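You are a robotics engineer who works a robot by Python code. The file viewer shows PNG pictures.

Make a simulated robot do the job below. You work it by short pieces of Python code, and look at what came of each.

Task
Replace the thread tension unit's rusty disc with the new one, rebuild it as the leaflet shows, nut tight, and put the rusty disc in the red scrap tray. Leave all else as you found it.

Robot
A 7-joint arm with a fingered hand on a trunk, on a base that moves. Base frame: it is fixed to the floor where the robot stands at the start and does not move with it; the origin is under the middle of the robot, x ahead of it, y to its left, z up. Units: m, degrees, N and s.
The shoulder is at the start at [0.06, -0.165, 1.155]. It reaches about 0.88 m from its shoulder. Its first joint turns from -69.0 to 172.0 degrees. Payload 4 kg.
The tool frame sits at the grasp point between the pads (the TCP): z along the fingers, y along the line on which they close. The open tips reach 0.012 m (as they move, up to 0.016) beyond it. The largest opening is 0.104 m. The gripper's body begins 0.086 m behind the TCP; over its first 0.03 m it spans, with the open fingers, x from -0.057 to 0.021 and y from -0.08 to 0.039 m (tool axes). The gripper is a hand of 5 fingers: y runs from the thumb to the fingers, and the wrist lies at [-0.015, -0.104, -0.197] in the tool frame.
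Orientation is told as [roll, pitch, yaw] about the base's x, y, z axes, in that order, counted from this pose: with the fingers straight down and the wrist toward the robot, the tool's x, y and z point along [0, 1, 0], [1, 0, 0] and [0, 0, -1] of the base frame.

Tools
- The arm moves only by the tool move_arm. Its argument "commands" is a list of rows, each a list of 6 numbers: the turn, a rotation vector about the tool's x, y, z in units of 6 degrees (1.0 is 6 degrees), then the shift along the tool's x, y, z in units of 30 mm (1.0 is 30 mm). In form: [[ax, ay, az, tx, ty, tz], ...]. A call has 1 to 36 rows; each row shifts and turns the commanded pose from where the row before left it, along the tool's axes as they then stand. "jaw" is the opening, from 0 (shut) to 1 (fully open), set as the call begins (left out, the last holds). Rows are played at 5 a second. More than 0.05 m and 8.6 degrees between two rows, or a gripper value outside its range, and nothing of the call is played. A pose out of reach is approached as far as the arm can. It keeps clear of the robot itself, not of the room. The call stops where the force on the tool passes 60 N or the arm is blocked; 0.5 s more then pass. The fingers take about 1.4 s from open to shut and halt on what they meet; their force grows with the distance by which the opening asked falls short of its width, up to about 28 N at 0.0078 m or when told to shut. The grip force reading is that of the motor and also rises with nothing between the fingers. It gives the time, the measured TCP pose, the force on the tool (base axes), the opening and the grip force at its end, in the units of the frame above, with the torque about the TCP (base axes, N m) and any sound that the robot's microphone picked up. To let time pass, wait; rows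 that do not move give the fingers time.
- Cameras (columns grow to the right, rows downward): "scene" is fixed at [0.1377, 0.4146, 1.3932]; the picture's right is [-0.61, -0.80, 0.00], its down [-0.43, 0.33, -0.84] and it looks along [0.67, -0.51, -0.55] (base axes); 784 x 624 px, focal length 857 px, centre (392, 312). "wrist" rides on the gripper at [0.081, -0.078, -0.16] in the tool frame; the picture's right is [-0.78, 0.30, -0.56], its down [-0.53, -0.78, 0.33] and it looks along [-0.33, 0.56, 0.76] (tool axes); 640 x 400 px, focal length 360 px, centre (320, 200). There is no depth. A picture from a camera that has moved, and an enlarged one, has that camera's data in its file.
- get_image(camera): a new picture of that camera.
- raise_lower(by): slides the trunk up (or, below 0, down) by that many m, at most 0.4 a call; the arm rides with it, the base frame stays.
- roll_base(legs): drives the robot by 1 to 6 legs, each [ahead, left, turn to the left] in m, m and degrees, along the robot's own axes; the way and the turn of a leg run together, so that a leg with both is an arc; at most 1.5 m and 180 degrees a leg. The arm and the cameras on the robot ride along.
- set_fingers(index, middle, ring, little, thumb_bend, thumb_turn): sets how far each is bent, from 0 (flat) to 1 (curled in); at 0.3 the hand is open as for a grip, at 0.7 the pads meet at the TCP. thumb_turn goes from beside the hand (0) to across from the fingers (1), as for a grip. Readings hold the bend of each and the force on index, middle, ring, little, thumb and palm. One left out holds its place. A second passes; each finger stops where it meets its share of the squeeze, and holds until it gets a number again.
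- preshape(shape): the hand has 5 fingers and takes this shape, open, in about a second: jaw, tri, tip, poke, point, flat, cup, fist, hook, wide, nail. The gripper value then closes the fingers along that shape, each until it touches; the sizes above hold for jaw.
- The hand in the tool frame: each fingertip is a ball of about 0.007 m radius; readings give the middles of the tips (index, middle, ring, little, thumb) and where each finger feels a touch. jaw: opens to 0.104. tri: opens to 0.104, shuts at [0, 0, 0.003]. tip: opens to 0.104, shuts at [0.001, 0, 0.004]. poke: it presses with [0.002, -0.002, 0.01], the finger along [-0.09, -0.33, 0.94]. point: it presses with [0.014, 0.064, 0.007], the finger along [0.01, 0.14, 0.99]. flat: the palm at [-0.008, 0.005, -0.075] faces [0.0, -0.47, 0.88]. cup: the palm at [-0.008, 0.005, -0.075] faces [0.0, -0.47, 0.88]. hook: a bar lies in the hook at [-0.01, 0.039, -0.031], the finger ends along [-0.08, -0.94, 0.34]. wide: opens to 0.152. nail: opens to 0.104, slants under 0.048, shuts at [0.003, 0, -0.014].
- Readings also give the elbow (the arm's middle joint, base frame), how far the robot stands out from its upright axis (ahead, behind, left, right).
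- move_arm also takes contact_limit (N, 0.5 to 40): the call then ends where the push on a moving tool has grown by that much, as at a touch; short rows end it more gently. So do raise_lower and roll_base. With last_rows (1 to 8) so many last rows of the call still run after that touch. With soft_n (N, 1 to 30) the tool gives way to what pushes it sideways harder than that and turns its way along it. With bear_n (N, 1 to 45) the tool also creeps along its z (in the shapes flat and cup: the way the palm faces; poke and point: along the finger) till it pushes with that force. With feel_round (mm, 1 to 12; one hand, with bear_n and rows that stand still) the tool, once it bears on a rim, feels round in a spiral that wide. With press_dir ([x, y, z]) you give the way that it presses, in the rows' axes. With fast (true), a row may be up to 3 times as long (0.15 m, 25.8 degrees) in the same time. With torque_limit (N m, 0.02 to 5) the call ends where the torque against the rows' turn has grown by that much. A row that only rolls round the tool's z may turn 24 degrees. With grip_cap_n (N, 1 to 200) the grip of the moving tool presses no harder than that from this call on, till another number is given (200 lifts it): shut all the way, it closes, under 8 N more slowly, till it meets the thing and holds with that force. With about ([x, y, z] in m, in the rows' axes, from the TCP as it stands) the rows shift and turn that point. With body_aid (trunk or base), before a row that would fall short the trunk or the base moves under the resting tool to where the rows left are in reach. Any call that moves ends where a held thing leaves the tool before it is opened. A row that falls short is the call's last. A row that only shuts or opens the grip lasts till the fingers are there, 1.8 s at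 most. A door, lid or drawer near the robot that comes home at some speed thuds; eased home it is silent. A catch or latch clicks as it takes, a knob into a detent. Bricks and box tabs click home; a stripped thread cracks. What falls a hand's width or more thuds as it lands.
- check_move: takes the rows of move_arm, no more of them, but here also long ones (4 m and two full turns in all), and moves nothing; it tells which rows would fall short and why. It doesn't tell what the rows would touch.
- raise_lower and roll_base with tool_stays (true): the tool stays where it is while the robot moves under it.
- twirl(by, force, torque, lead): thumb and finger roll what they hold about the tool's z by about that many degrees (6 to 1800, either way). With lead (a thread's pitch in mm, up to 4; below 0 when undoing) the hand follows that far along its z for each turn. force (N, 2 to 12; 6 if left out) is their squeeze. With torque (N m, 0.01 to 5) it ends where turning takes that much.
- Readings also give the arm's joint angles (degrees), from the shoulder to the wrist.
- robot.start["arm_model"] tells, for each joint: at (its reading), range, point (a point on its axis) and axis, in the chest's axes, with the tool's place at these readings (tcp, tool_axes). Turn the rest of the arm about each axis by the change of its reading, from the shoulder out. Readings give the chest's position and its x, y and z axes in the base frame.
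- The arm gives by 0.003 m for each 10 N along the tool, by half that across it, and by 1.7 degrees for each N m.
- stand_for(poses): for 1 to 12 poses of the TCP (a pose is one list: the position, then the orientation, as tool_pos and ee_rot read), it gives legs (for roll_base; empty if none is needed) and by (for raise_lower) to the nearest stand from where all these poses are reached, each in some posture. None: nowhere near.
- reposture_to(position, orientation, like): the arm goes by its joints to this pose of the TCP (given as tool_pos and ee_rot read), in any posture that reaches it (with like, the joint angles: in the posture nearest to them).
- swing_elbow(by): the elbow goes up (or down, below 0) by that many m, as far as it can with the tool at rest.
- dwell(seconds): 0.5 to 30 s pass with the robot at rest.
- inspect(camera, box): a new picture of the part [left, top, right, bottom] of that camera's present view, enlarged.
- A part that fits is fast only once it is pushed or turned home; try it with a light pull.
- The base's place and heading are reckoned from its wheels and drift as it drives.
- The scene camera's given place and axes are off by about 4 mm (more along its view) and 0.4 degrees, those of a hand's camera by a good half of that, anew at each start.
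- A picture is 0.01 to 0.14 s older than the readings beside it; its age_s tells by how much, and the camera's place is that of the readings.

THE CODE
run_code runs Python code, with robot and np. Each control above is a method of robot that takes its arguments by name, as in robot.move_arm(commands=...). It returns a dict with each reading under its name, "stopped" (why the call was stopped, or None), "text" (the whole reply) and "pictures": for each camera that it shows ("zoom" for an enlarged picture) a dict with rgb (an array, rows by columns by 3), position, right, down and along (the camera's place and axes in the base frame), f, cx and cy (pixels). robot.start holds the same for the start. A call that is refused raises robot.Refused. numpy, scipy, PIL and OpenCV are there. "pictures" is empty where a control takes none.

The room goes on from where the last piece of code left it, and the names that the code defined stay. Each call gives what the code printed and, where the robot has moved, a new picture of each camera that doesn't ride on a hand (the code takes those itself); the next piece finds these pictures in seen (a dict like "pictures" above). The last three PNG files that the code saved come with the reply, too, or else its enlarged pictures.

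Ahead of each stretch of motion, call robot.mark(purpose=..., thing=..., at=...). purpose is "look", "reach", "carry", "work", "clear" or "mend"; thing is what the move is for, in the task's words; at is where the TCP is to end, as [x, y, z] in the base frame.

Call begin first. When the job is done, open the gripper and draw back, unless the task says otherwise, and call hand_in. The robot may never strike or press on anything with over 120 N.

Request:
begin()

```text
The code runs in /workdir/runs/start0.
time: 0.0
tool_pos: [0.5206, -0.0439, 1.0702]
ee_rot: [0.2, 0.2, 0.0]
wrist_force: [-0.9, 0.2, -0.4]
moment: [-0.01, 0.0, -0.02]
width: 0.1035
grasp_force: 0.0
shape: jaw
bend: [0.3, 0.3, 0.3, 0.3, 0.3, 0.97]
finger forces: [0.0, 0.0, 0.1, 0.0, 0.0, 0.0]
fingertips: [[0.0067, 0.0582, 0.0023], [-0.0111, 0.0586, 0.0043], [-0.0272, 0.0588, 0.0001], [-0.0426, 0.0569, -0.0201], [0.0004, -0.0601, 0.0017]]
joint angles: [78.6, 31.0, -55.0, 115.5, -125.9, 109.5, -114.9]
elbow: [0.3539, -0.3241, 1.1061]
trunk travel left (down, up): [-0.65, 0.26]
robot x, y, heading: [0.0023, -0.0053, -0.0]
stands out: [0.596, 0.24, 0.24, 0.405]
chest position: [0.0035, -0.0024, 1.1541]
chest axes: [[1.0, 0.0, -0.0027], [0.0, 1.0, 0.002], [0.0027, -0.002, 1.0]]
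at 0 s; pictures: scene
```

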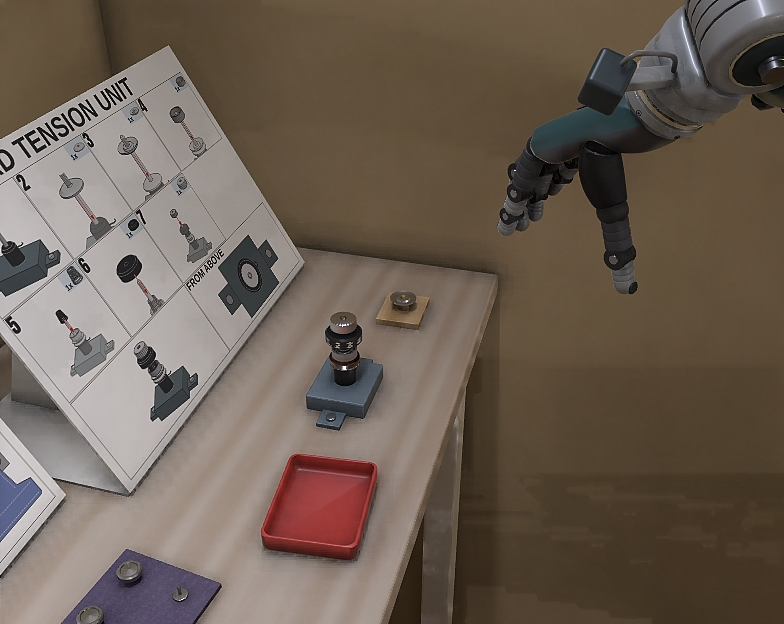

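```python
import numpy as np
from PIL import Image
print(robot.start.keys())
for k,v in robot.start.items():
    if k not in ('pictures','text'): print(k,v)
p=robot.start['pictures']
for k in p: print(k,{a:b for a,b in p[k].items() if a!='rgb'})
def save(pic,name): Image.fromarray(np.asarray(pic['rgb']).astype(np.uint8)).save(name)
r=robot.inspect(camera='scene',box=[280,290,420,440]); save(r['pictures']['zoom'],'a.png')
r=robot.inspect(camera='scene',box=[0,40,320,300]); save(r['pictures']['zoom'],'b.png')
r=robot.inspect(camera='scene',box=[0,230,320,490]); save(r['pictures']['zoom'],'c.png')
```

```text
dict_keys(['stopped', 'text', 'time', 'tool_pos', 'ee_rot', 'wrist_force', 'moment', 'width', 'grasp_force', 'shape', 'bend', 'finger forces', 'fingertips', 'joint angles', 'elbow', 'trunk travel left (down, up)', 'robot x, y, heading', 'stands out', 'chest position', 'chest axes', 'pictures', 'arm_model'])
stopped None
time 0.0
tool_pos [0.5206, -0.0439, 1.0702]
ee_rot [0.2, 0.2, 0.0]
wrist_force [-0.9, 0.2, -0.4]
moment [-0.01, 0.0, -0.02]
width 0.1035
grasp_force 0.0
shape jaw
bend [0.3, 0.3, 0.3, 0.3, 0.3, 0.97]
finger forces [0.0, 0.0, 0.1, 0.0, 0.0, 0.0]
fingertips [[0.0067, 0.0582, 0.0023], [-0.0111, 0.0586, 0.0043], [-0.0272, 0.0588, 0.0001], [-0.0426, 0.0569, -0.0201], [0.0004, -0.0601, 0.0017]]
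joint angles [78.6, 31.0, -55.0, 115.5, -125.9, 109.5, -114.9]
elbow [0.3539, -0.3241, 1.1061]
trunk travel left (down, up) [-0.65, 0.26]
robot x, y, heading [0.0023, -0.0053, -0.0]
stands out [0.596, 0.24, 0.24, 0.405]
chest position [0.0035, -0.0024, 1.1541]
chest axes [[1.0, 0.0, -0.0027], [0.0, 1.0, 0.002], [0.0027, -0.002, 1.0]]
arm_model {'at': [78.57, 31.05, -55.01, 115.5, -125.86, 109.51, -114.87], 'range': [[-66.0, 170.0], [-23.0, 147.0], [-147.0, 147.0], [2.0, 144.0], [-164.0, 164.0], [-115.0, 115.0], [-172.0, 172.0]], 'point': [[0.0568, -0.0927, 0.0003], [0.0568, -0.1627, 0.0004], [0.1425, -0.2153, -0.0166], [0.353, -0.3241, -0.0466], [0.3844, -0.2397, 0.006], [0.4091, -0.0533, 0.1156], [0.4424, -0.0534, 0.0718]], 'axis': [[0.0, -1.0, 0.002], [-0.1955, -0.002, -0.9807], [0.8402, -0.5161, -0.1664], [-0.1299, -0.4895, 0.8623], [0.1136, 0.8566, 0.5034], [-0.7222, 0.4191, -0.5502], [0.6052, -0.0023, -0.7961]], 'slides': [False, False, False, False, False, False, False], 'tcp': [0.5143, -0.0388, -0.0813], 'tool_axes': [[0.0002, 1.0, -0.0028], [1.0, -0.0002, 0.0042], [0.0042, -0.0028, -1.0]]}
scene {'position': array([0.1377, 0.4146, 1.3932]), 'right': array([-0.6061, -0.7954,  0.    ]), 'down': array([-0.4349,  0.3314, -0.8373]), 'along': array([ 0.6659, -0.5075, -0.5468]), 'f': 857.2, 'cx': 392.0, 'cy': 312.0, 'age_s': 0.078}
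wrist {'position': array([0.4418, 0.0372, 1.23  ]), 'right': array([ 0.2968, -0.7761,  0.5564]), 'down': array([-0.7772, -0.5349, -0.3314]), 'along': array([ 0.5549, -0.3341, -0.7619]), 'f': 360.5, 'cx': 320.0, 'cy': 200.0, 'age_s': 0.077}
at 0 s; pictures: a.png, b.png, c.png
```

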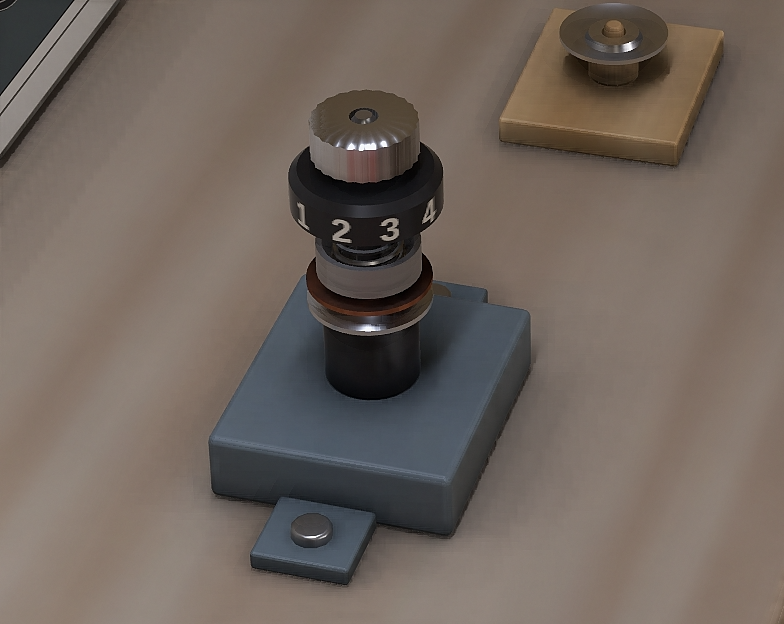

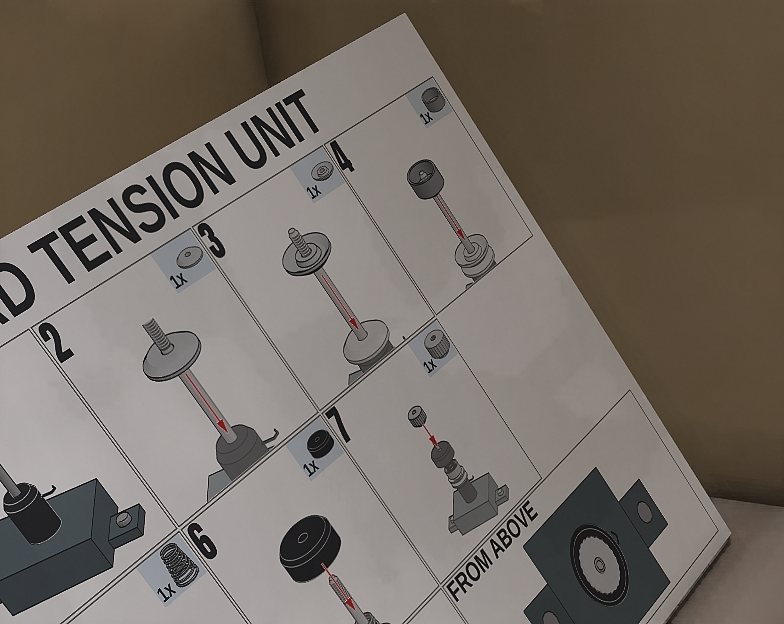

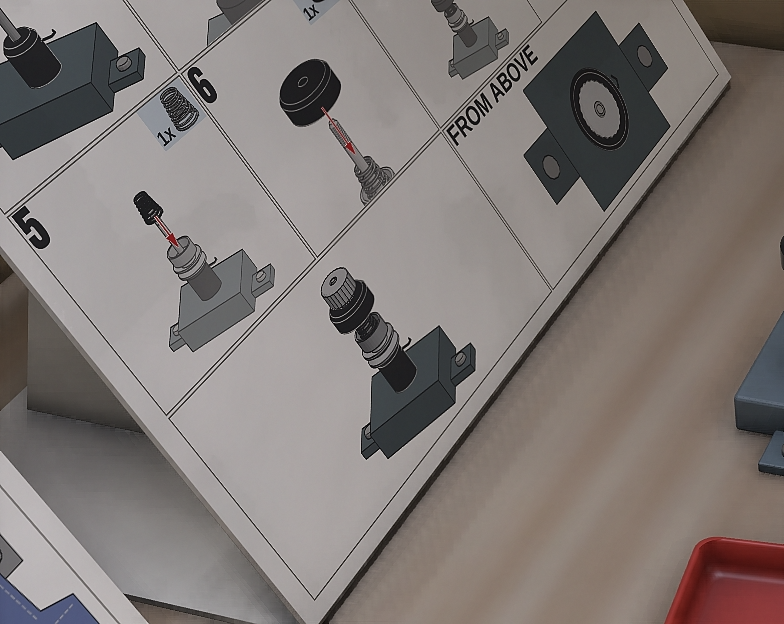

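```python
r=robot.inspect(camera='scene',box=[305,300,385,390]); save(r['pictures']['zoom'],'a.png')
r=robot.inspect(camera='scene',box=[370,275,440,335]); save(r['pictures']['zoom'],'b.png')
r=robot.get_image(camera='wrist'); save(r['pictures']['wrist'],'c.png')
```

```text
at 0 s; pictures: a.png, b.png, c.png
```

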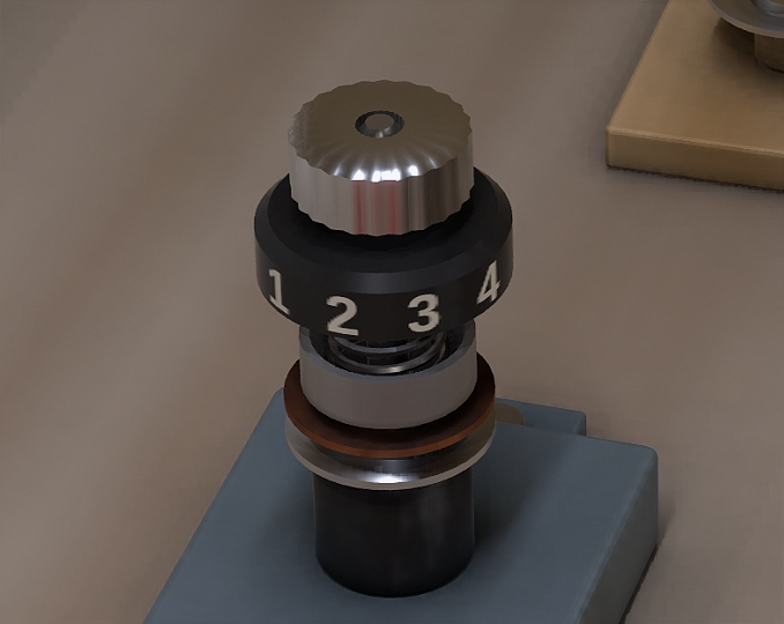

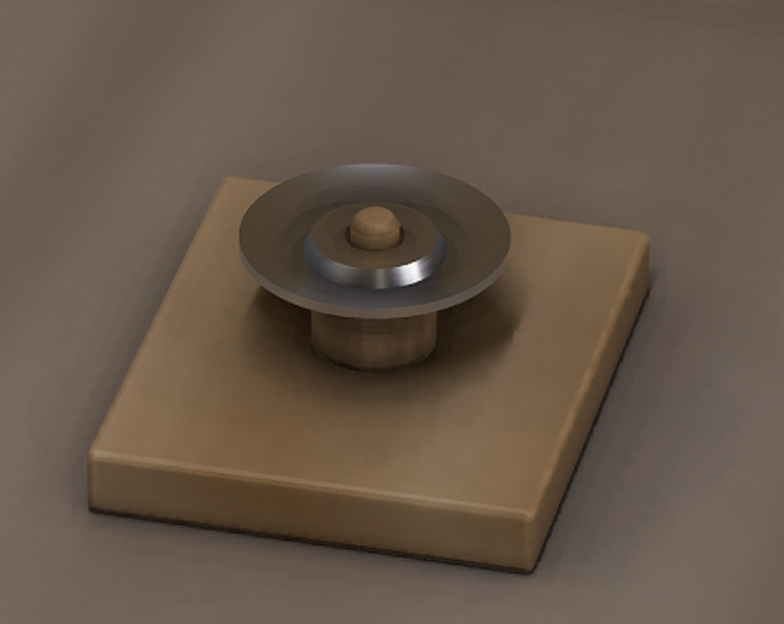

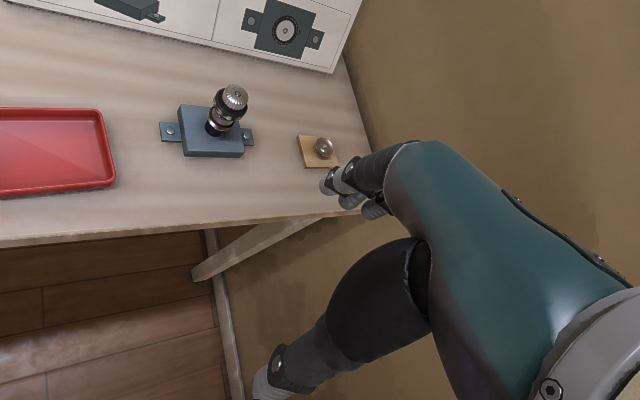

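```python
r=robot.inspect(camera='scene',box=[35,125,145,245]); save(r['pictures']['zoom'],'a.png')
r=robot.inspect(camera='scene',box=[100,65,220,205]); save(r['pictures']['zoom'],'b.png')
r=robot.inspect(camera='scene',box=[35,245,175,385]); save(r['pictures']['zoom'],'c.png')
```

```text
at 0 s; pictures: a.png, b.png, c.png
```

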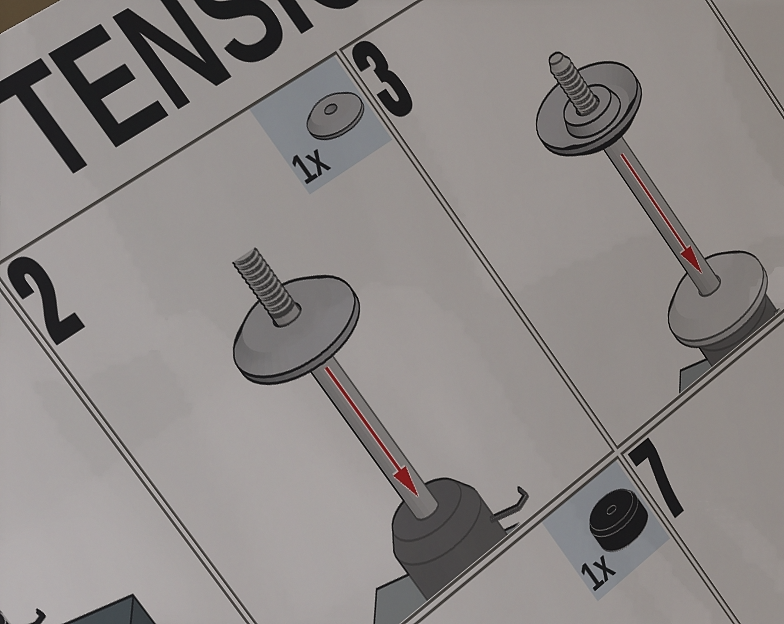

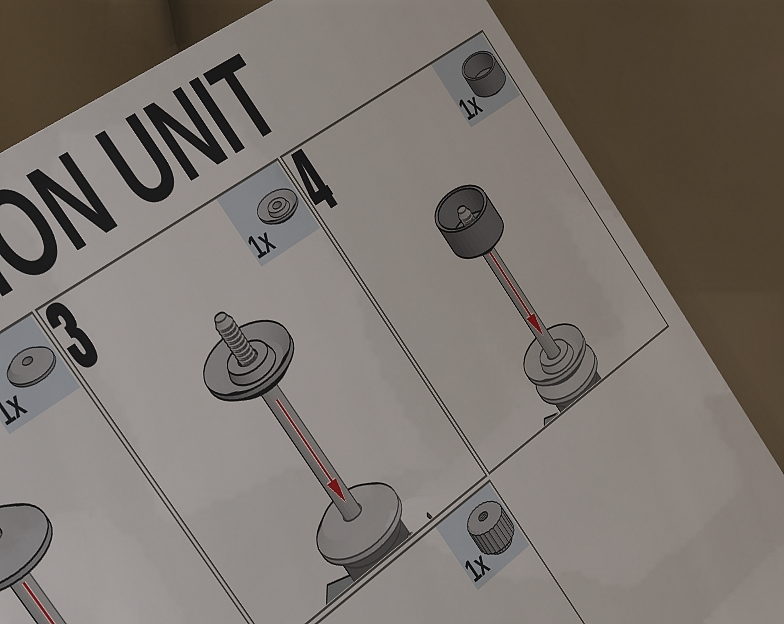

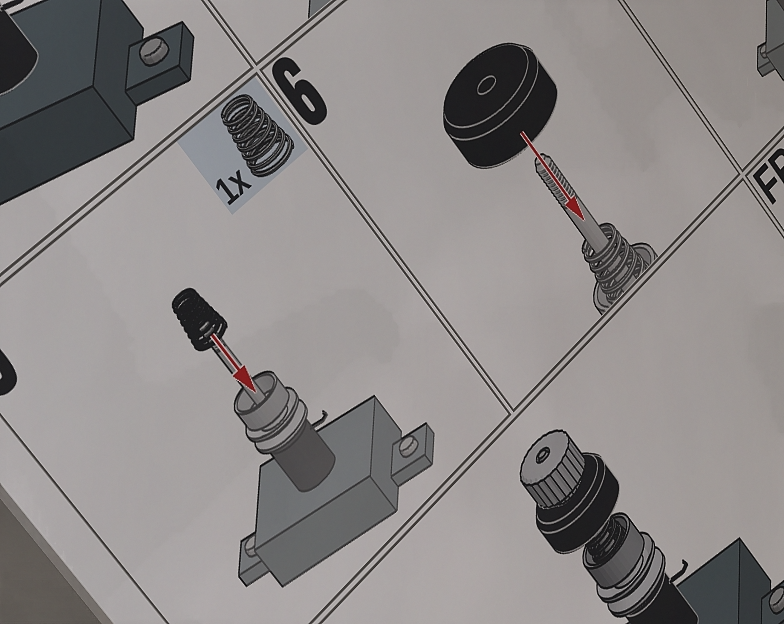

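```python
r=robot.inspect(camera='wrist',box=[150,70,270,170]); w1=r['pictures']['zoom']; save(w1,'a.png')
r=robot.inspect(camera='wrist',box=[280,115,360,185]); w2=r['pictures']['zoom']; save(w2,'b.png')
r=robot.inspect(camera='scene',box=[0,400,420,624]); s3=r['pictures']['zoom']; save(s3,'c.png')
for w in (w1,w2,s3): print({a:b for a,b in w.items() if a!='rgb'}, w['rgb'].shape)
```

```text
{'position': array([0.4418, 0.0372, 1.23  ]), 'right': array([ 0.2968, -0.7761,  0.5564]), 'down': array([-0.7772, -0.5349, -0.3314]), 'along': array([ 0.5549, -0.3341, -0.7619]), 'f': 1441.9, 'cx': 760.0, 'cy': 520.0, 'age_s': 0.077} (400, 640, 3)
{'position': array([0.4418, 0.0372, 1.23  ]), 'right': array([ 0.2968, -0.7761,  0.5564]), 'down': array([-0.7772, -0.5349, -0.3314]), 'along': array([ 0.5549, -0.3341, -0.7619]), 'f': 2059.9, 'cx': 320.0, 'cy': 485.7, 'age_s': 0.077} (400, 640, 3)
{'position': array([0.1377, 0.4146, 1.3932]), 'right': array([-0.6061, -0.7954,  0.    ]), 'down': array([-0.4349,  0.3314, -0.8373]), 'along': array([ 0.6659, -0.5075, -0.5468]), 'f': 1600.1, 'cx': 731.7, 'cy': 41.6, 'age_s': 0.078} (624, 784, 3)
at 0 s; pictures: a.png, b.png, c.png
```

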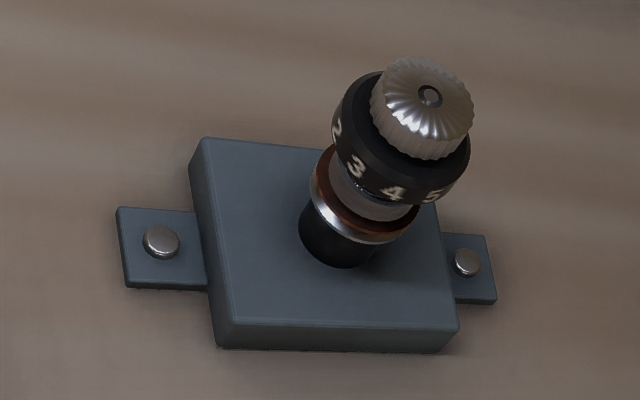

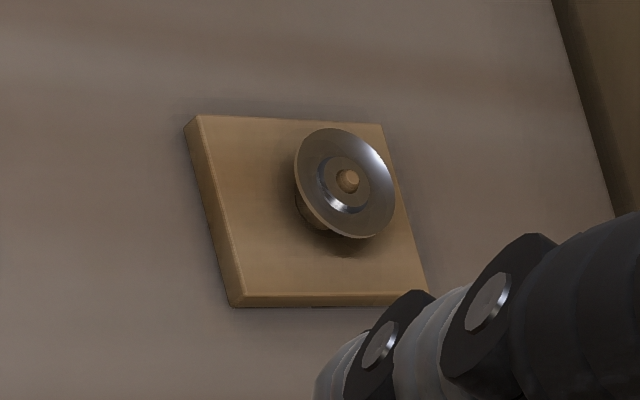

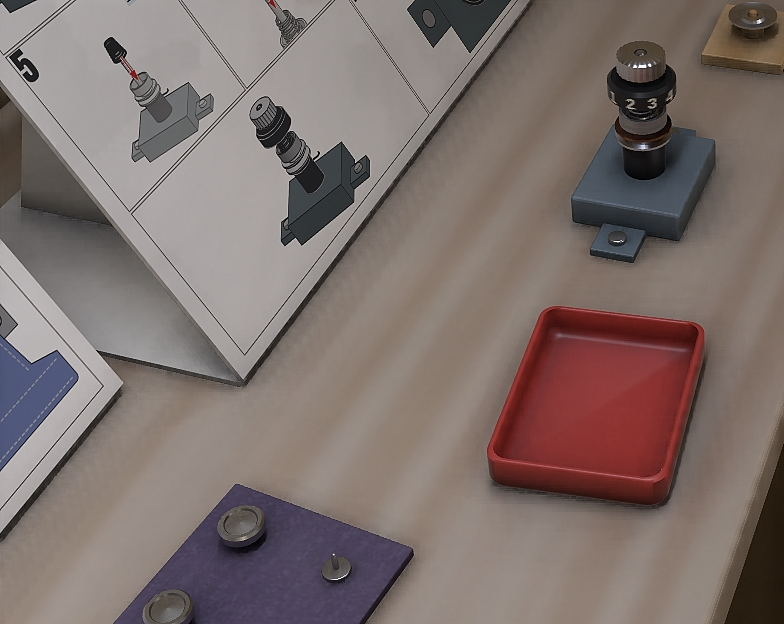

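```python
def zoom(cam,box,name=None):
    r=robot.inspect(camera=cam,box=box); z=r['pictures']['zoom']
    if name: save(z,name)
    return z
def ray(p,u,v):
    d=p['along']+p['right']*(u-p['cx'])/p['f']+p['down']*(v-p['cy'])/p['f']
    return np.array(p['position']),d/np.linalg.norm(d)
def tri(*rays):
    A=np.zeros((3,3));b=np.zeros(3)
    for o,d in rays:
        M=np.eye(3)-np.outer(d,d);A+=M;b+=M@o
    x=np.linalg.solve(A,b)
    return x,[np.linalg.norm(np.cross(x-o,d)) for o,d in rays]
def proj(p,X):
    d=np.array(X)-p['position']; z=d@p['along']
    return np.array([p['cx']+p['f']*(d@p['right'])/z,p['cy']+p['f']*(d@p['down'])/z])
def onz(p,u,v,z):
    o,d=ray(p,u,v); return o+d*(z-o[2])/d[2]
sU=zoom('scene',[280,290,420,440]); sN=zoom('scene',[305,300,385,390]); sD=zoom('scene',[370,275,440,335])
np.set_printoptions(precision=4,suppress=True)
for n,a,b in [('stud top',ray(sN,379,122),ray(w1,430,95)),
 ('screw near',ray(sU,311,526),ray(w1,161,239)),
 ('peg top',ray(sD,375,217),ray(w2,350,179)),
 ('block corner -x+y top',ray(sU,450,482),ray(w1,232,320)),
 ('block corner +x+y top',ray(sU,210,437),ray(w1,204,139)),
 ('block corner -x-y top',ray(sU,529,312),ray(w1,458,331)),
 ('block corner -x+y bot',ray(sU,450,535),ray(w1,219,347)),
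 ('wood -x+y top',ray(sD,531,516),ray(w2,243,296)),
 ('wood -x+y bot',ray(sD,531,573),ray(w2,231,306)),
 ('wood +x+y top',ray(sD,91,454),ray(w2,198,116)),
 ('wood +x+y bot',ray(sD,90,510),ray(w2,184,129)),
 ('wood +x-y top',ray(sD,226,178),ray(w2,382,124)),
 ]:
    print(n,*tri(a,b))
```

```text
stud top [0.7061 0.0383 0.9408] [np.float64(0.002058693779777951), np.float64(0.0020586937797779465)]
screw near [0.6783 0.0752 0.8565] [np.float64(0.0018154190542637343), np.float64(0.0018154190542639158)]
peg top [ 0.7843 -0.0963  0.8752] [np.float64(0.0020598000312891376), np.float64(0.0020598000312893)]
block corner -x+y top [0.6621 0.0474 0.8667] [np.float64(0.0013967867399584757), np.float64(0.0013967867399587973)]
block corner +x+y top [0.7095 0.0819 0.8654] [np.float64(0.002480462343757783), np.float64(0.0024804623437578188)]
block corner -x-y top [ 0.7025 -0.0062  0.867 ] [np.float64(0.0019871356436699894), np.float64(0.0019871356436699226)]
block corner -x+y bot [0.663  0.0467 0.8496] [np.float64(0.0017949040636089729), np.float64(0.001794904063608804)]
wood -x+y top [ 0.7469 -0.0883  0.8596] [np.float64(0.0017891507267986367), np.float64(0.0017891507267985848)]
wood -x+y bot [ 0.7487 -0.0895  0.8511] [np.float64(0.0013906719734405508), np.float64(0.0013906719734404639)]
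wood +x+y top [ 0.7874 -0.0598  0.8573] [np.float64(0.0020221251740119494), np.float64(0.0020221251740118506)]
wood +x+y bot [ 0.7881 -0.06    0.8496] [np.float64(0.0019690224558460627), np.float64(0.0019690224558460583)]
wood +x-y top [ 0.824  -0.1056  0.8574] [np.float64(0.0017489626187365773), np.float64(0.0017489626187366207)]
at 0 s; pictures: 014_zoom.png, 015_zoom.png, 016_zoom.png
```

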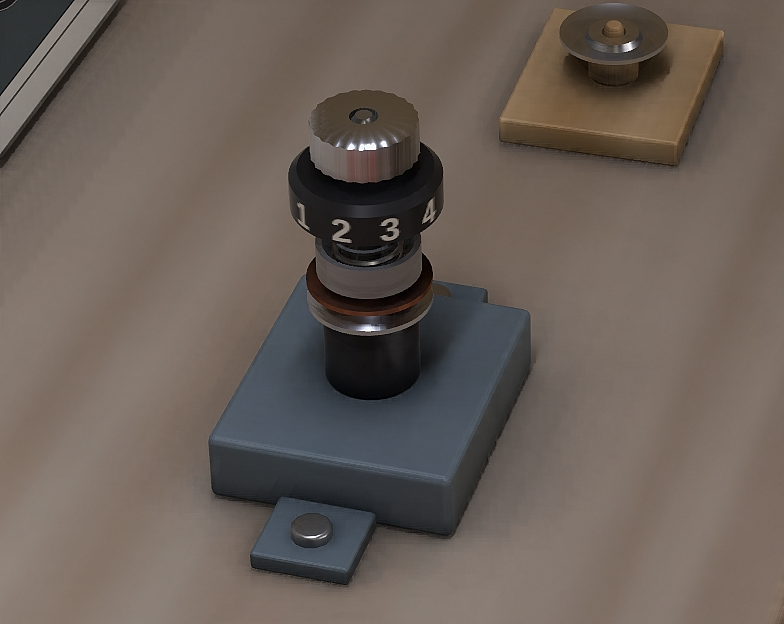

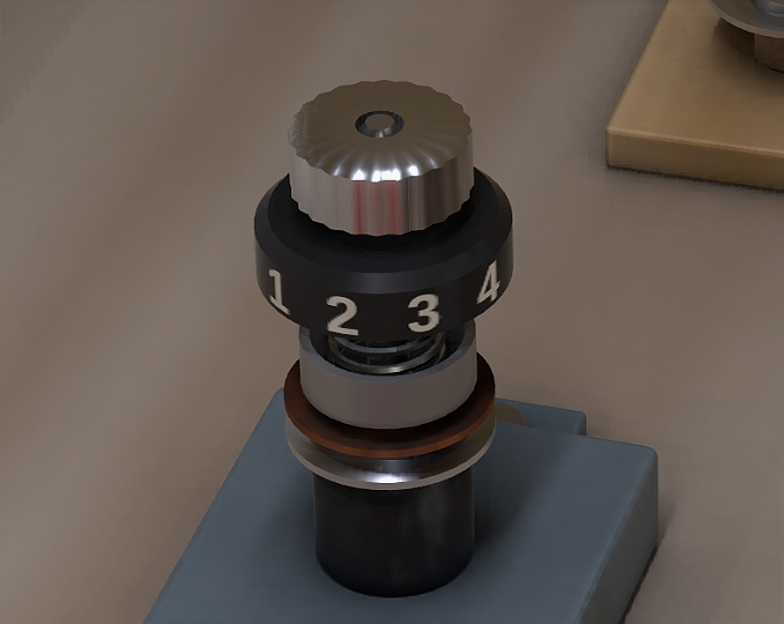

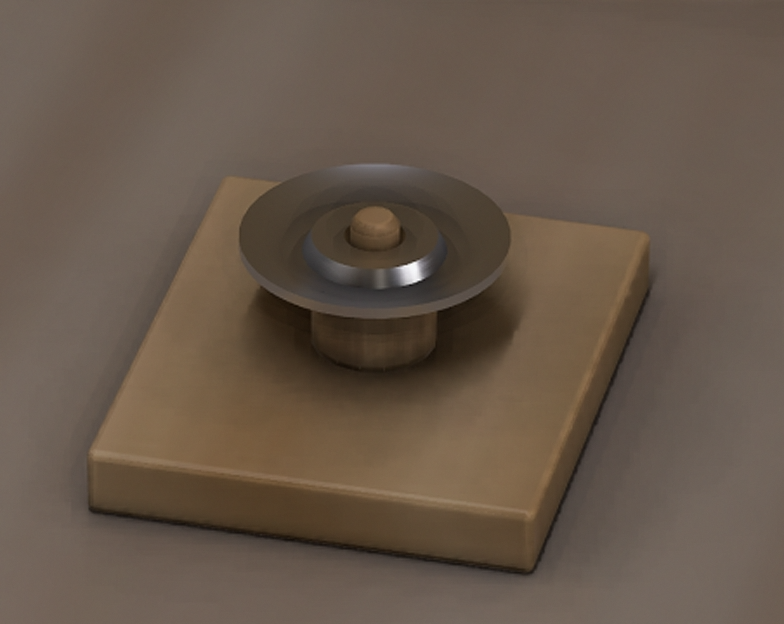

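```python
from scipy.spatial.transform import Rotation as Rot
from scipy.optimize import least_squares
S0=robot.start['pictures']['scene']
def ring(c,r,n=360):
    t=np.linspace(0,2*np.pi,n); return np.c_[c[0]+r*np.cos(t),c[1]+r*np.sin(t),np.full(n,c[2])]
def projn(p,X):
    d=np.array(X)-p['position']; z=d@p['along']
    return np.c_[p['cx']+p['f']*(d@p['right'])/z,p['cy']+p['f']*(d@p['down'])/z]
ax=onz(sN,379,123,0.941); print('axis in scene cam',ax)
def fit(p,ax,w,vfront):
    def f(q):
        P=projn(p,ring([ax[0],ax[1],q[0]],q[1])); return [P[:,0].max()-P[:,0].min()-w,P[:,1].max()-vfront]
    return least_squares(f,[0.9,0.01],x_scale=0.001).x
for n,w,v in [('nut top',184,178),('nut bot',184,236),('dial top',224,257),('dial shoulder',258,277),('dial bot',256,340),('cup top',177,380),('cup bot',175,429),('rust top',211,450),('rust bot',211,458),('low top',209,483),('low bot',209,490),('boss bot',158,597)]:
    q=fit(sN,ax,w,v); print(n,'z %.4f d %.4f'%(q[0],2*q[1]))
axd=onz(sD,375,217,0.8752); print(axd)
for n,w,v in [('new top',272,310),('new bot',272,319),('hub top',112,268),('post bot',125,370)]:
    q=fit(sD,axd,w,v); print(n,'z %.4f d %.4f'%(q[0],2*q[1]))
for n,u,v,z in [('table corner',497,275,.85),('table edge',390,622,.85),('table far',300,248,.85),('leaf R',303,266,.85),('leaf L',131,495,.85),('tray a',291,455,.868),('tray b',378,461,.868),('tray c',357,549,.868),('tray d',261,535,.868),('mat',221,585,.852)]:
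    print(n,onz(S0,u,v,z))
R0=np.array([[0,1,0],[1,0,0],[0,0,-1.]]).T
def Rof(e): return Rot.from_euler('xyz',e,degrees=True).as_matrix()@R0
print(Rof([0.2,0.2,0]))
for yaw in (-20,0,20,36,55):
    print(yaw,robot.stand_for(poses=[[0.706,0.038,0.99,0,0,yaw],[0.706,0.038,0.9,0,0,yaw],[0.784,-0.096,0.87,0,0,yaw],[0.62,0.15,0.88,0,0,yaw]])['text'])
```

```text
axis in scene cam [0.7087 0.0381 0.941 ]
nut top z 0.9405 d 0.0253
nut bot z 0.9309 d 0.0255
dial top z 0.9294 d 0.0311
dial shoulder z 0.9277 d 0.0358
dial bot z 0.9171 d 0.0358
cup top z 0.9064 d 0.0249
cup bot z 0.8979 d 0.0248
rust top z 0.8961 d 0.0299
rust bot z 0.8948 d 0.0299
low top z 0.8903 d 0.0297
low bot z 0.8891 d 0.0297
boss bot z 0.8674 d 0.0228
[ 0.7874 -0.0968  0.8752]
new top z 0.8727 d 0.0298
new bot z 0.8716 d 0.0298
hub top z 0.8725 d 0.0123
post bot z 0.8598 d 0.0138
table corner [ 0.787  -0.2441  0.85  ]
table edge [0.4638 0.1679 0.85  ]
table far [ 0.994  -0.0866  0.85  ]
leaf R [ 0.9518 -0.0646  0.85  ]
leaf L [0.7049 0.2689 0.85  ]
tray a [0.6463 0.1403 0.868 ]
tray b [0.593  0.0832 0.868 ]
tray c [0.5226 0.1559 0.868 ]
tray d [0.581  0.2087 0.868 ]
mat [0.569  0.2527 0.852 ]
[[ 0.      1.     -0.0035]
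 [ 1.      0.      0.0035]
 [ 0.0035 -0.0035 -1.    ]]
-20 legs: [[0.15, 0.0, 0.0]]
by: 0.0
0 legs: [[0.15, 0.0, 0.0]]
by: 0.0
20 legs: [[0.15, 0.0, 0.0]]
by: 0.0
36 legs: [[0.15, 0.0, 0.0]]
by: 0.0
55 legs: [[0.15, 0.0, 0.0]]
by: 0.0
at 0 s; pictures: scene
```

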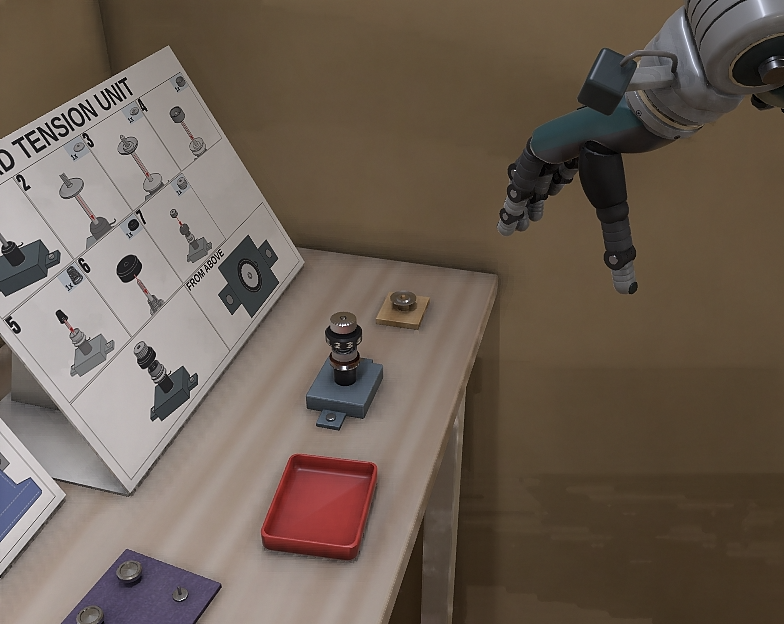

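```python
AM=robot.start['arm_model']
def fk(q):
    T=np.eye(4)
    for i in range(7):
        a=np.array(AM['axis'][i]);a=a/np.linalg.norm(a);p=np.array(AM['point'][i])
        R=Rot.from_rotvec(a*np.radians(q[i]-AM['at'][i])).as_matrix()
        M=np.eye(4);M[:3,:3]=R;M[:3,3]=p-R@p;T=T@M
    return T[:3,:3]@np.array(AM['tcp'])+T[:3,3],T[:3,:3]@np.array(AM['tool_axes']).T
rg=np.array(AM['range'])
def ik(pos,e,chest,q0=None,head=0):
    q0=np.array(AM['at']) if q0 is None else np.array(q0)
    H=Rot.from_euler('z',head,degrees=True).as_matrix()
    Rt=H.T@Rof(e);pt=H.T@(np.array(pos)-chest)
    def f(q):
        p,R=fk(q); return np.r_[(p-pt)*1000,Rot.from_matrix(R@Rt.T).as_rotvec()*200,(q-q0)*0.003]
    s=least_squares(f,np.clip(q0,rg[:,0]+1,rg[:,1]-1),bounds=(rg[:,0],rg[:,1]))
    return s.x.round(0),np.linalg.norm(s.fun[:6]).round(1)
for dx,dz in [(0,0),(0,-0.08),(0.10,0),(0.15,0)]:
  for yaw in (0,20,36):
    print('base',dx,dz,'yaw',yaw)
    for P in [[0.706,0.038,0.99],[0.706,0.038,0.89],[0.785,-0.096,0.87],[0.60,0.13,0.88]]:
        print('   ',P,*ik(P,[0,0,yaw],np.array([0.0035+dx,-0.0024,1.154+dz])))
```

```text
base 0 0 yaw 0
    [0.706, 0.038, 0.99] [  80.   10.  -65.   67. -137.   82. -131.] 0.0
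    [0.706, 0.038, 0.89] [  71.   11.  -69.   65. -143.   74. -128.] 0.0
    [0.785, -0.096, 0.87] [  73.   14.  -64.   43. -134.   59. -151.] 0.0
    [0.6, 0.13, 0.88] [  68.    6.  -74.   82. -148.   87. -110.] 0.0
base 0 0 yaw 20
    [0.706, 0.038, 0.99] [  78.   13.  -61.   66. -129.   75. -154.] 0.0
    [0.706, 0.038, 0.89] [  70.   13.  -65.   65. -133.   65. -152.] 0.0
    [0.785, -0.096, 0.87] [  85.   18. -100.   42.  -90.   41. -172.] 6.9
    [0.6, 0.13, 0.88] [  67.   10.  -72.   85. -142.   75. -130.] 0.0
base 0 0 yaw 36
    [0.706, 0.038, 0.99] [  82.   15.  -68.   62. -111.   67. -172.] 0.0
    [0.706, 0.038, 0.89] [  75.   16.  -73.   61. -114.   57. -172.] 0.0
    [0.785, -0.096, 0.87] [  89.   22. -110.   54.  -90.   33. -172.] 44.0
    [0.6, 0.13, 0.88] [  66.   12.  -70.   83. -133.   68. -150.] 0.0
base 0 -0.08 yaw 0
    [0.706, 0.038, 0.99] [  87.    8.  -62.   63. -134.   88. -134.] 0.0
    [0.706, 0.038, 0.89] [  78.   10.  -66.   67. -138.   81. -130.] 0.0
    [0.785, -0.096, 0.87] [  79.   15.  -62.   46. -133.   67. -152.] 0.0
    [0.6, 0.13, 0.88] [  75.    5.  -70.   84. -143.   93. -112.] 0.0
base 0 -0.08 yaw 20
    [0.706, 0.038, 0.99] [  85.   11.  -58.   63. -125.   81. -156.] 0.0
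    [0.706, 0.038, 0.89] [  76.   13.  -62.   67. -129.   73. -153.] 0.0
    [0.785, -0.096, 0.87] [  91.   19.  -96.   45.  -90.   49. -172.] 5.5
    [0.6, 0.13, 0.88] [  74.   10.  -68.   86. -136.   83. -132.] 0.0
base 0 -0.08 yaw 36
    [0.706, 0.038, 0.99] [  95.   15.  -78.   59.  -97.   67. -172.] 0.0
    [0.706, 0.038, 0.89] [  80.   15.  -68.   63. -113.   66. -172.] 0.0
    [0.785, -0.096, 0.87] [  95.   25. -104.   57.  -90.   41. -172.] 44.7
    [0.6, 0.13, 0.88] [  72.   11.  -65.   85. -128.   76. -151.] 0.0
base 0.1 0 yaw 0
    [0.706, 0.038, 0.99] [  75.   18.  -65.   94. -138.   95. -118.] 0.0
    [0.706, 0.038, 0.89] [  66.   19.  -70.   93. -146.   86. -115.] 0.0
    [0.785, -0.096, 0.87] [  65.   30.  -65.   80. -140.   71. -133.] 0.0
    [0.6, 0.13, 0.88] [  64.    9.  -77.  103. -151.   99.  -99.] 0.0
base 0.1 0 yaw 20
    [0.706, 0.038, 0.99] [  73.   22.  -62.   94. -130.   85. -138.] 0.0
    [0.706, 0.038, 0.89] [  65.   23.  -68.   93. -138.   75. -136.] 0.0
    [0.785, -0.096, 0.87] [  63.   32.  -61.   78. -127.   63. -160.] 0.0
    [0.6, 0.13, 0.88] [  64.   14.  -75.  106. -146.   86. -118.] 0.0
base 0.1 0 yaw 36
    [0.706, 0.038, 0.99] [  72.   23.  -58.   92. -122.   79. -157.] 0.0
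    [0.706, 0.038, 0.89] [  64.   25.  -65.   91. -128.   69. -157.] 0.0
    [0.785, -0.096, 0.87] [  91.   35. -108.   75.  -90.   36. -172.] 7.0
    [0.6, 0.13, 0.88] [  63.   18.  -73.  105. -139.   77. -135.] 0.0
base 0.15 0 yaw 0
    [0.706, 0.038, 0.99] [  74.   20.  -65.  105. -138.  101. -112.] 0.0
    [0.706, 0.038, 0.89] [  64.   22.  -71.  104. -147.   92. -110.] 0.0
    [0.785, -0.096, 0.87] [  62.   35.  -65.   94. -141.   75. -127.] 0.0
    [0.6, 0.13, 0.88] [  63.    9.  -79.  111. -152.  106.  -94.] 0.0
base 0.15 0 yaw 20
    [0.706, 0.038, 0.99] [  72.   25.  -62.  105. -131.   89. -132.] 0.0
    [0.706, 0.038, 0.89] [  63.   27.  -69.  104. -140.   79. -130.] 0.0
    [0.785, -0.096, 0.87] [  60.   38.  -62.   91. -130.   66. -152.] 0.0
    [0.6, 0.13, 0.88] [  62.   15.  -78.  114. -148.   92. -112.] 0.0
base 0.15 0 yaw 36
    [0.706, 0.038, 0.99] [  70.   27.  -59.  103. -123.   83. -150.] 0.0
    [0.706, 0.038, 0.89] [  62.   29.  -66.  102. -130.   71. -149.] 0.0
    [0.785, -0.096, 0.87] [  67.   41.  -70.   87. -112.   57. -172.] 0.0
    [0.6, 0.13, 0.88] [  62.   19.  -76.  114. -142.   82. -128.] 0.0
at 0 s; pictures: none, as the robot has not moved
```

```python
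last=robot.start
def rows_to(p0,R0_,p1,R1,n):
    # n equal rows along the straight line
    rv=Rot.from_matrix(R0_.T@R1).as_rotvec(); rows=[]
    for i in range(n):
        Ri=R0_@Rot.from_rotvec(rv*i/n).as_matrix()
        rows.append(list(np.degrees(rv)/n/6)+list(Ri.T@(np.array(p1)-np.array(p0))/n/0.03))
    return rows
p0=np.array(last['tool_pos']);Rc=Rof(last['ee_rot'])
for yaw in (0,10,20):
    pts=[[0.706,0.038,0.99],[0.706,0.038,0.89],[0.706,0.038,0.97],[0.785,-0.096,0.91],[0.785,-0.096,0.868],[0.785,-0.096,0.97],[0.60,0.13,0.97],[0.60,0.13,0.87]]
    rows=[];p,R=p0,Rc
    for q in pts:
        rows+=rows_to(p,R,q,Rof([0,0,yaw]),1);p,R=q,Rof([0,0,yaw])
    print(yaw,robot.check_move(commands=[[float(x) for x in r] for r in rows])['text'])
```

```text
0 every row is in reach
fingertips at the last pose, as now bent (base frame): [[0.657, 0.137, 0.868], [0.658, 0.12, 0.867], [0.658, 0.103, 0.871], [0.656, 0.088, 0.89], [0.54, 0.131, 0.869]]
10 every row is in reach
fingertips at the last pose, as now bent (base frame): [[0.655, 0.147, 0.868], [0.659, 0.131, 0.867], [0.662, 0.114, 0.871], [0.663, 0.099, 0.89], [0.541, 0.121, 0.869]]
20 would fall short: row 4, 5, 6 (row 4: joint 7 at its end (1 is at the shoulder); short by 0.011 m and 0.0 degrees; another posture of the arm reaches the last pose; with body_aid the robot looks for a place from which the rows are in reach)
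fingertips at the last pose, as now bent (base frame): [[0.652, 0.157, 0.868], [0.658, 0.141, 0.867], [0.664, 0.125, 0.871], [0.667, 0.11, 0.89], [0.544, 0.111, 0.869]]
at 0 s; pictures: scene
```

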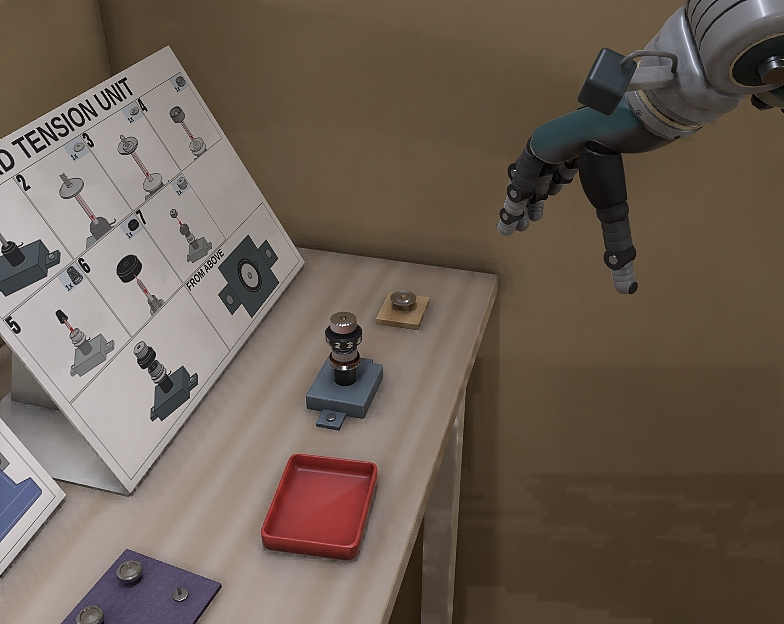

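```python
def show(r,keys=('stopped','tool_pos','ee_rot','wrist_force','moment','width','grasp_force','finger forces','fingertips','joint angles')):
    global last
    last=r
    print(r['text'])
def path_rows(pts,e1=None,step=0.035,round_=0.02,p0=None,e0=None,nmin=1):
    """rows through way points, corners rounded, eased at both ends"""
    p0=np.array(last['tool_pos'] if p0 is None else p0,float); e0=last['ee_rot'] if e0 is None else e0
    Ra=Rof(e0); Rb=Ra if e1 is None else Rof(e1)
    P=[p0]+[np.array(p,float) for p in pts]
    dense=[P[0]]
    for i in range(1,len(P)-1):
        a,b,c=P[i-1],P[i],P[i+1]
        la,lc=np.linalg.norm(b-a),np.linalg.norm(c-b); r=min(round_,la/2,lc/2)
        s=b+(a-b)/la*r; t=b+(c-b)/lc*r
        for u in np.linspace(0,1,12): dense.append((1-u)**2*s+2*u*(1-u)*b+u*u*t)
    dense.append(P[-1]); dense=np.array(dense)
    L=np.r_[0,np.cumsum(np.linalg.norm(np.diff(dense,axis=0),axis=1))]
    rv=Rot.from_matrix(Ra.T@Rb).as_rotvec()
    n=int(max(nmin,np.ceil(L[-1]*1.4/step),np.ceil(np.degrees(np.linalg.norm(rv))*1.4/7)))
    u=np.linspace(0,1,n+1); s=0.3*u+0.7*(3*u**2-2*u**3)
    Q=np.array([np.interp(s*L[-1],L,dense[:,k]) for k in range(3)]).T
    rows=[]
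    for i in range(n):
        Ri=Ra@Rot.from_rotvec(rv*s[i]).as_matrix()
        rows.append([float(x) for x in np.r_[np.degrees(rv)*(s[i+1]-s[i])/6,Ri.T@(Q[i+1]-Q[i])/0.03]])
    return rows
def go(pts,e1=[0,0,0],step=0.035,round_=0.02,nmin=1,**kw):
    r=robot.move_arm(commands=path_rows(pts,e1,step,round_,nmin=nmin),**kw); show(r); return r
robot.mark(purpose='reach',thing='nut',at=[0.706,0.038,0.941])
r=robot.preshape(shape='tip'); show(r)
r=go([[0.69,0.031,1.02],[0.706,0.038,0.975]],jaw=0.45,step=0.045,round_=0.04)
wA=robot.get_image(camera='wrist')['pictures']['wrist']; save(wA,'a.png')
```

```text
time: 0.9
tool_pos: [0.5206, -0.0443, 1.0702]
ee_rot: [0.2, 0.2, 0.0]
wrist_force: [1.2, -0.9, 0.8]
moment: [-0.01, 0.01, 0.01]
width: 0.1029
grasp_force: 0.0
shape: tip
bend: [0.31, 0.9, 0.92, 0.92, 0.3, 0.97]
finger forces: [0.1, 0.0, 0.1, 0.1, 0.1, 0.1]
fingertips: [[0.0014, 0.0582, 0.0029], [-0.0105, -0.0039, -0.0418], [-0.0243, -0.0076, -0.0504], [-0.0367, -0.0089, -0.056], [0.0004, -0.0601, 0.0017]]
joint angles: [78.5, 31.1, -55.0, 115.5, -125.8, 109.5, -114.9]
elbow: [0.3551, -0.3276, 1.1083]
trunk travel left (down, up): [-0.65, 0.26]
robot x, y, heading: [0.0023, -0.0053, -0.0]
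stands out: [0.587, 0.24, 0.24, 0.405]
chest position: [0.0034, -0.0024, 1.1541]
chest axes: [[1.0, 0.0, -0.0027], [0.0, 1.0, 0.002], [0.0027, -0.002, 1.0]]
time: 3.6
tool_pos: [0.7057, 0.0393, 0.9767]
ee_rot: [-0.2, 0.1, 0.0]
wrist_force: [0.0, -0.3, 0.2]
moment: [0.01, 0.0, -0.01]
width: 0.0467
grasp_force: 0.0
shape: tip
bend: [0.52, 0.93, 0.95, 0.96, 0.52, 1.0]
finger forces: [0.0, 0.1, 0.0, 0.0, 0.0, 0.0]
fingertips: [[0.0002, 0.0306, 0.0041], [-0.0085, -0.004, -0.0469], [-0.0258, -0.0068, -0.0555], [-0.0363, -0.0081, -0.0608], [-0.0002, -0.031, 0.0036]]
joint angles: [82.2, 11.6, -72.4, 67.6, -133.1, 79.2, -126.8]
elbow: [0.3964, -0.2159, 1.1164]
joints allow a turn about the tool's z of: [60.0, -30.0]
trunk travel left (down, up): [-0.65, 0.26]
robot x, y, heading: [0.0023, -0.0053, -0.0]
stands out: [0.758, 0.24, 0.24, 0.293]
chest position: [0.0039, -0.0015, 1.1546]
chest axes: [[1.0, 0.0, -0.0035], [0.0, 1.0, 0.0012], [0.0035, -0.0012, 1.0]]
at 4 s; pictures: scene, a.png
```

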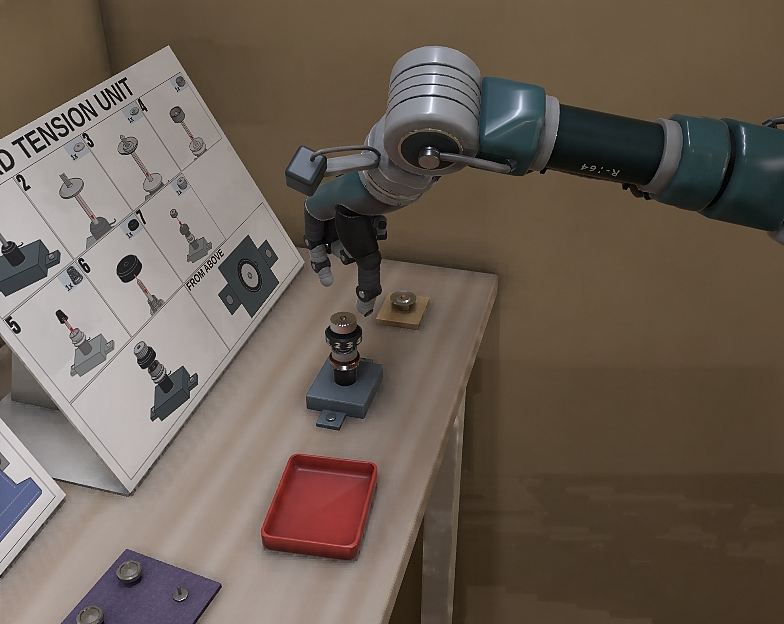

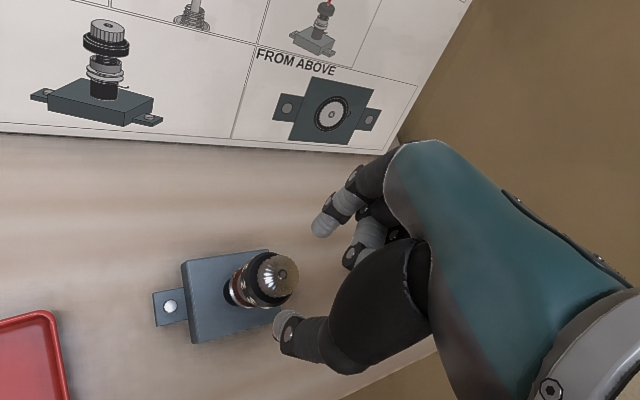

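```python
from PIL import ImageDraw
def tips(r=None):
    r=last if r is None else r
    return np.array(r['tool_pos'])+np.array(r['fingertips'])@Rof(r['ee_rot']).T
def overlay(p,name,rings=(),balls=(),pts=(),k=1):
    im=Image.fromarray(np.asarray(p['rgb']).astype(np.uint8))
    if k!=1: im=im.resize((int(im.width*k),int(im.height*k)),Image.LANCZOS)
    d=ImageDraw.Draw(im)
    for c,r in rings:
        for q in projn(p,ring(c,r,60))*k: d.ellipse([q[0]-.7,q[1]-.7,q[0]+.7,q[1]+.7],fill=(0,255,0))
    for c in balls:
        q=proj(p,c)*k; rr=k*0.007*p['f']/((np.array(c)-p['position'])@p['along'])
        d.ellipse([q[0]-rr,q[1]-rr,q[0]+rr,q[1]+rr],outline=(255,255,0))
    for c in pts:
        q=proj(p,c)*k; d.line([q[0]-5,q[1],q[0]+5,q[1]],fill=(255,0,0)); d.line([q[0],q[1]-5,q[0],q[1]+5],fill=(255,0,0))
    im.save(name)
T=tips()
w3=zoom('wrist',[200,205,380,355]); overlay(w3,'a.png',balls=[T[0],T[4]],pts=[[0.706,0.038,0.941]],k=2)
s4=zoom('scene',[290,250,410,370]); overlay(s4,'b.png',balls=[T[0],T[4]],pts=[[0.706,0.038,0.941]])
w4=zoom('wrist',[215,240,315,320],'c.png')
```

```text
at 4 s; pictures: a.png, b.png, c.png
```

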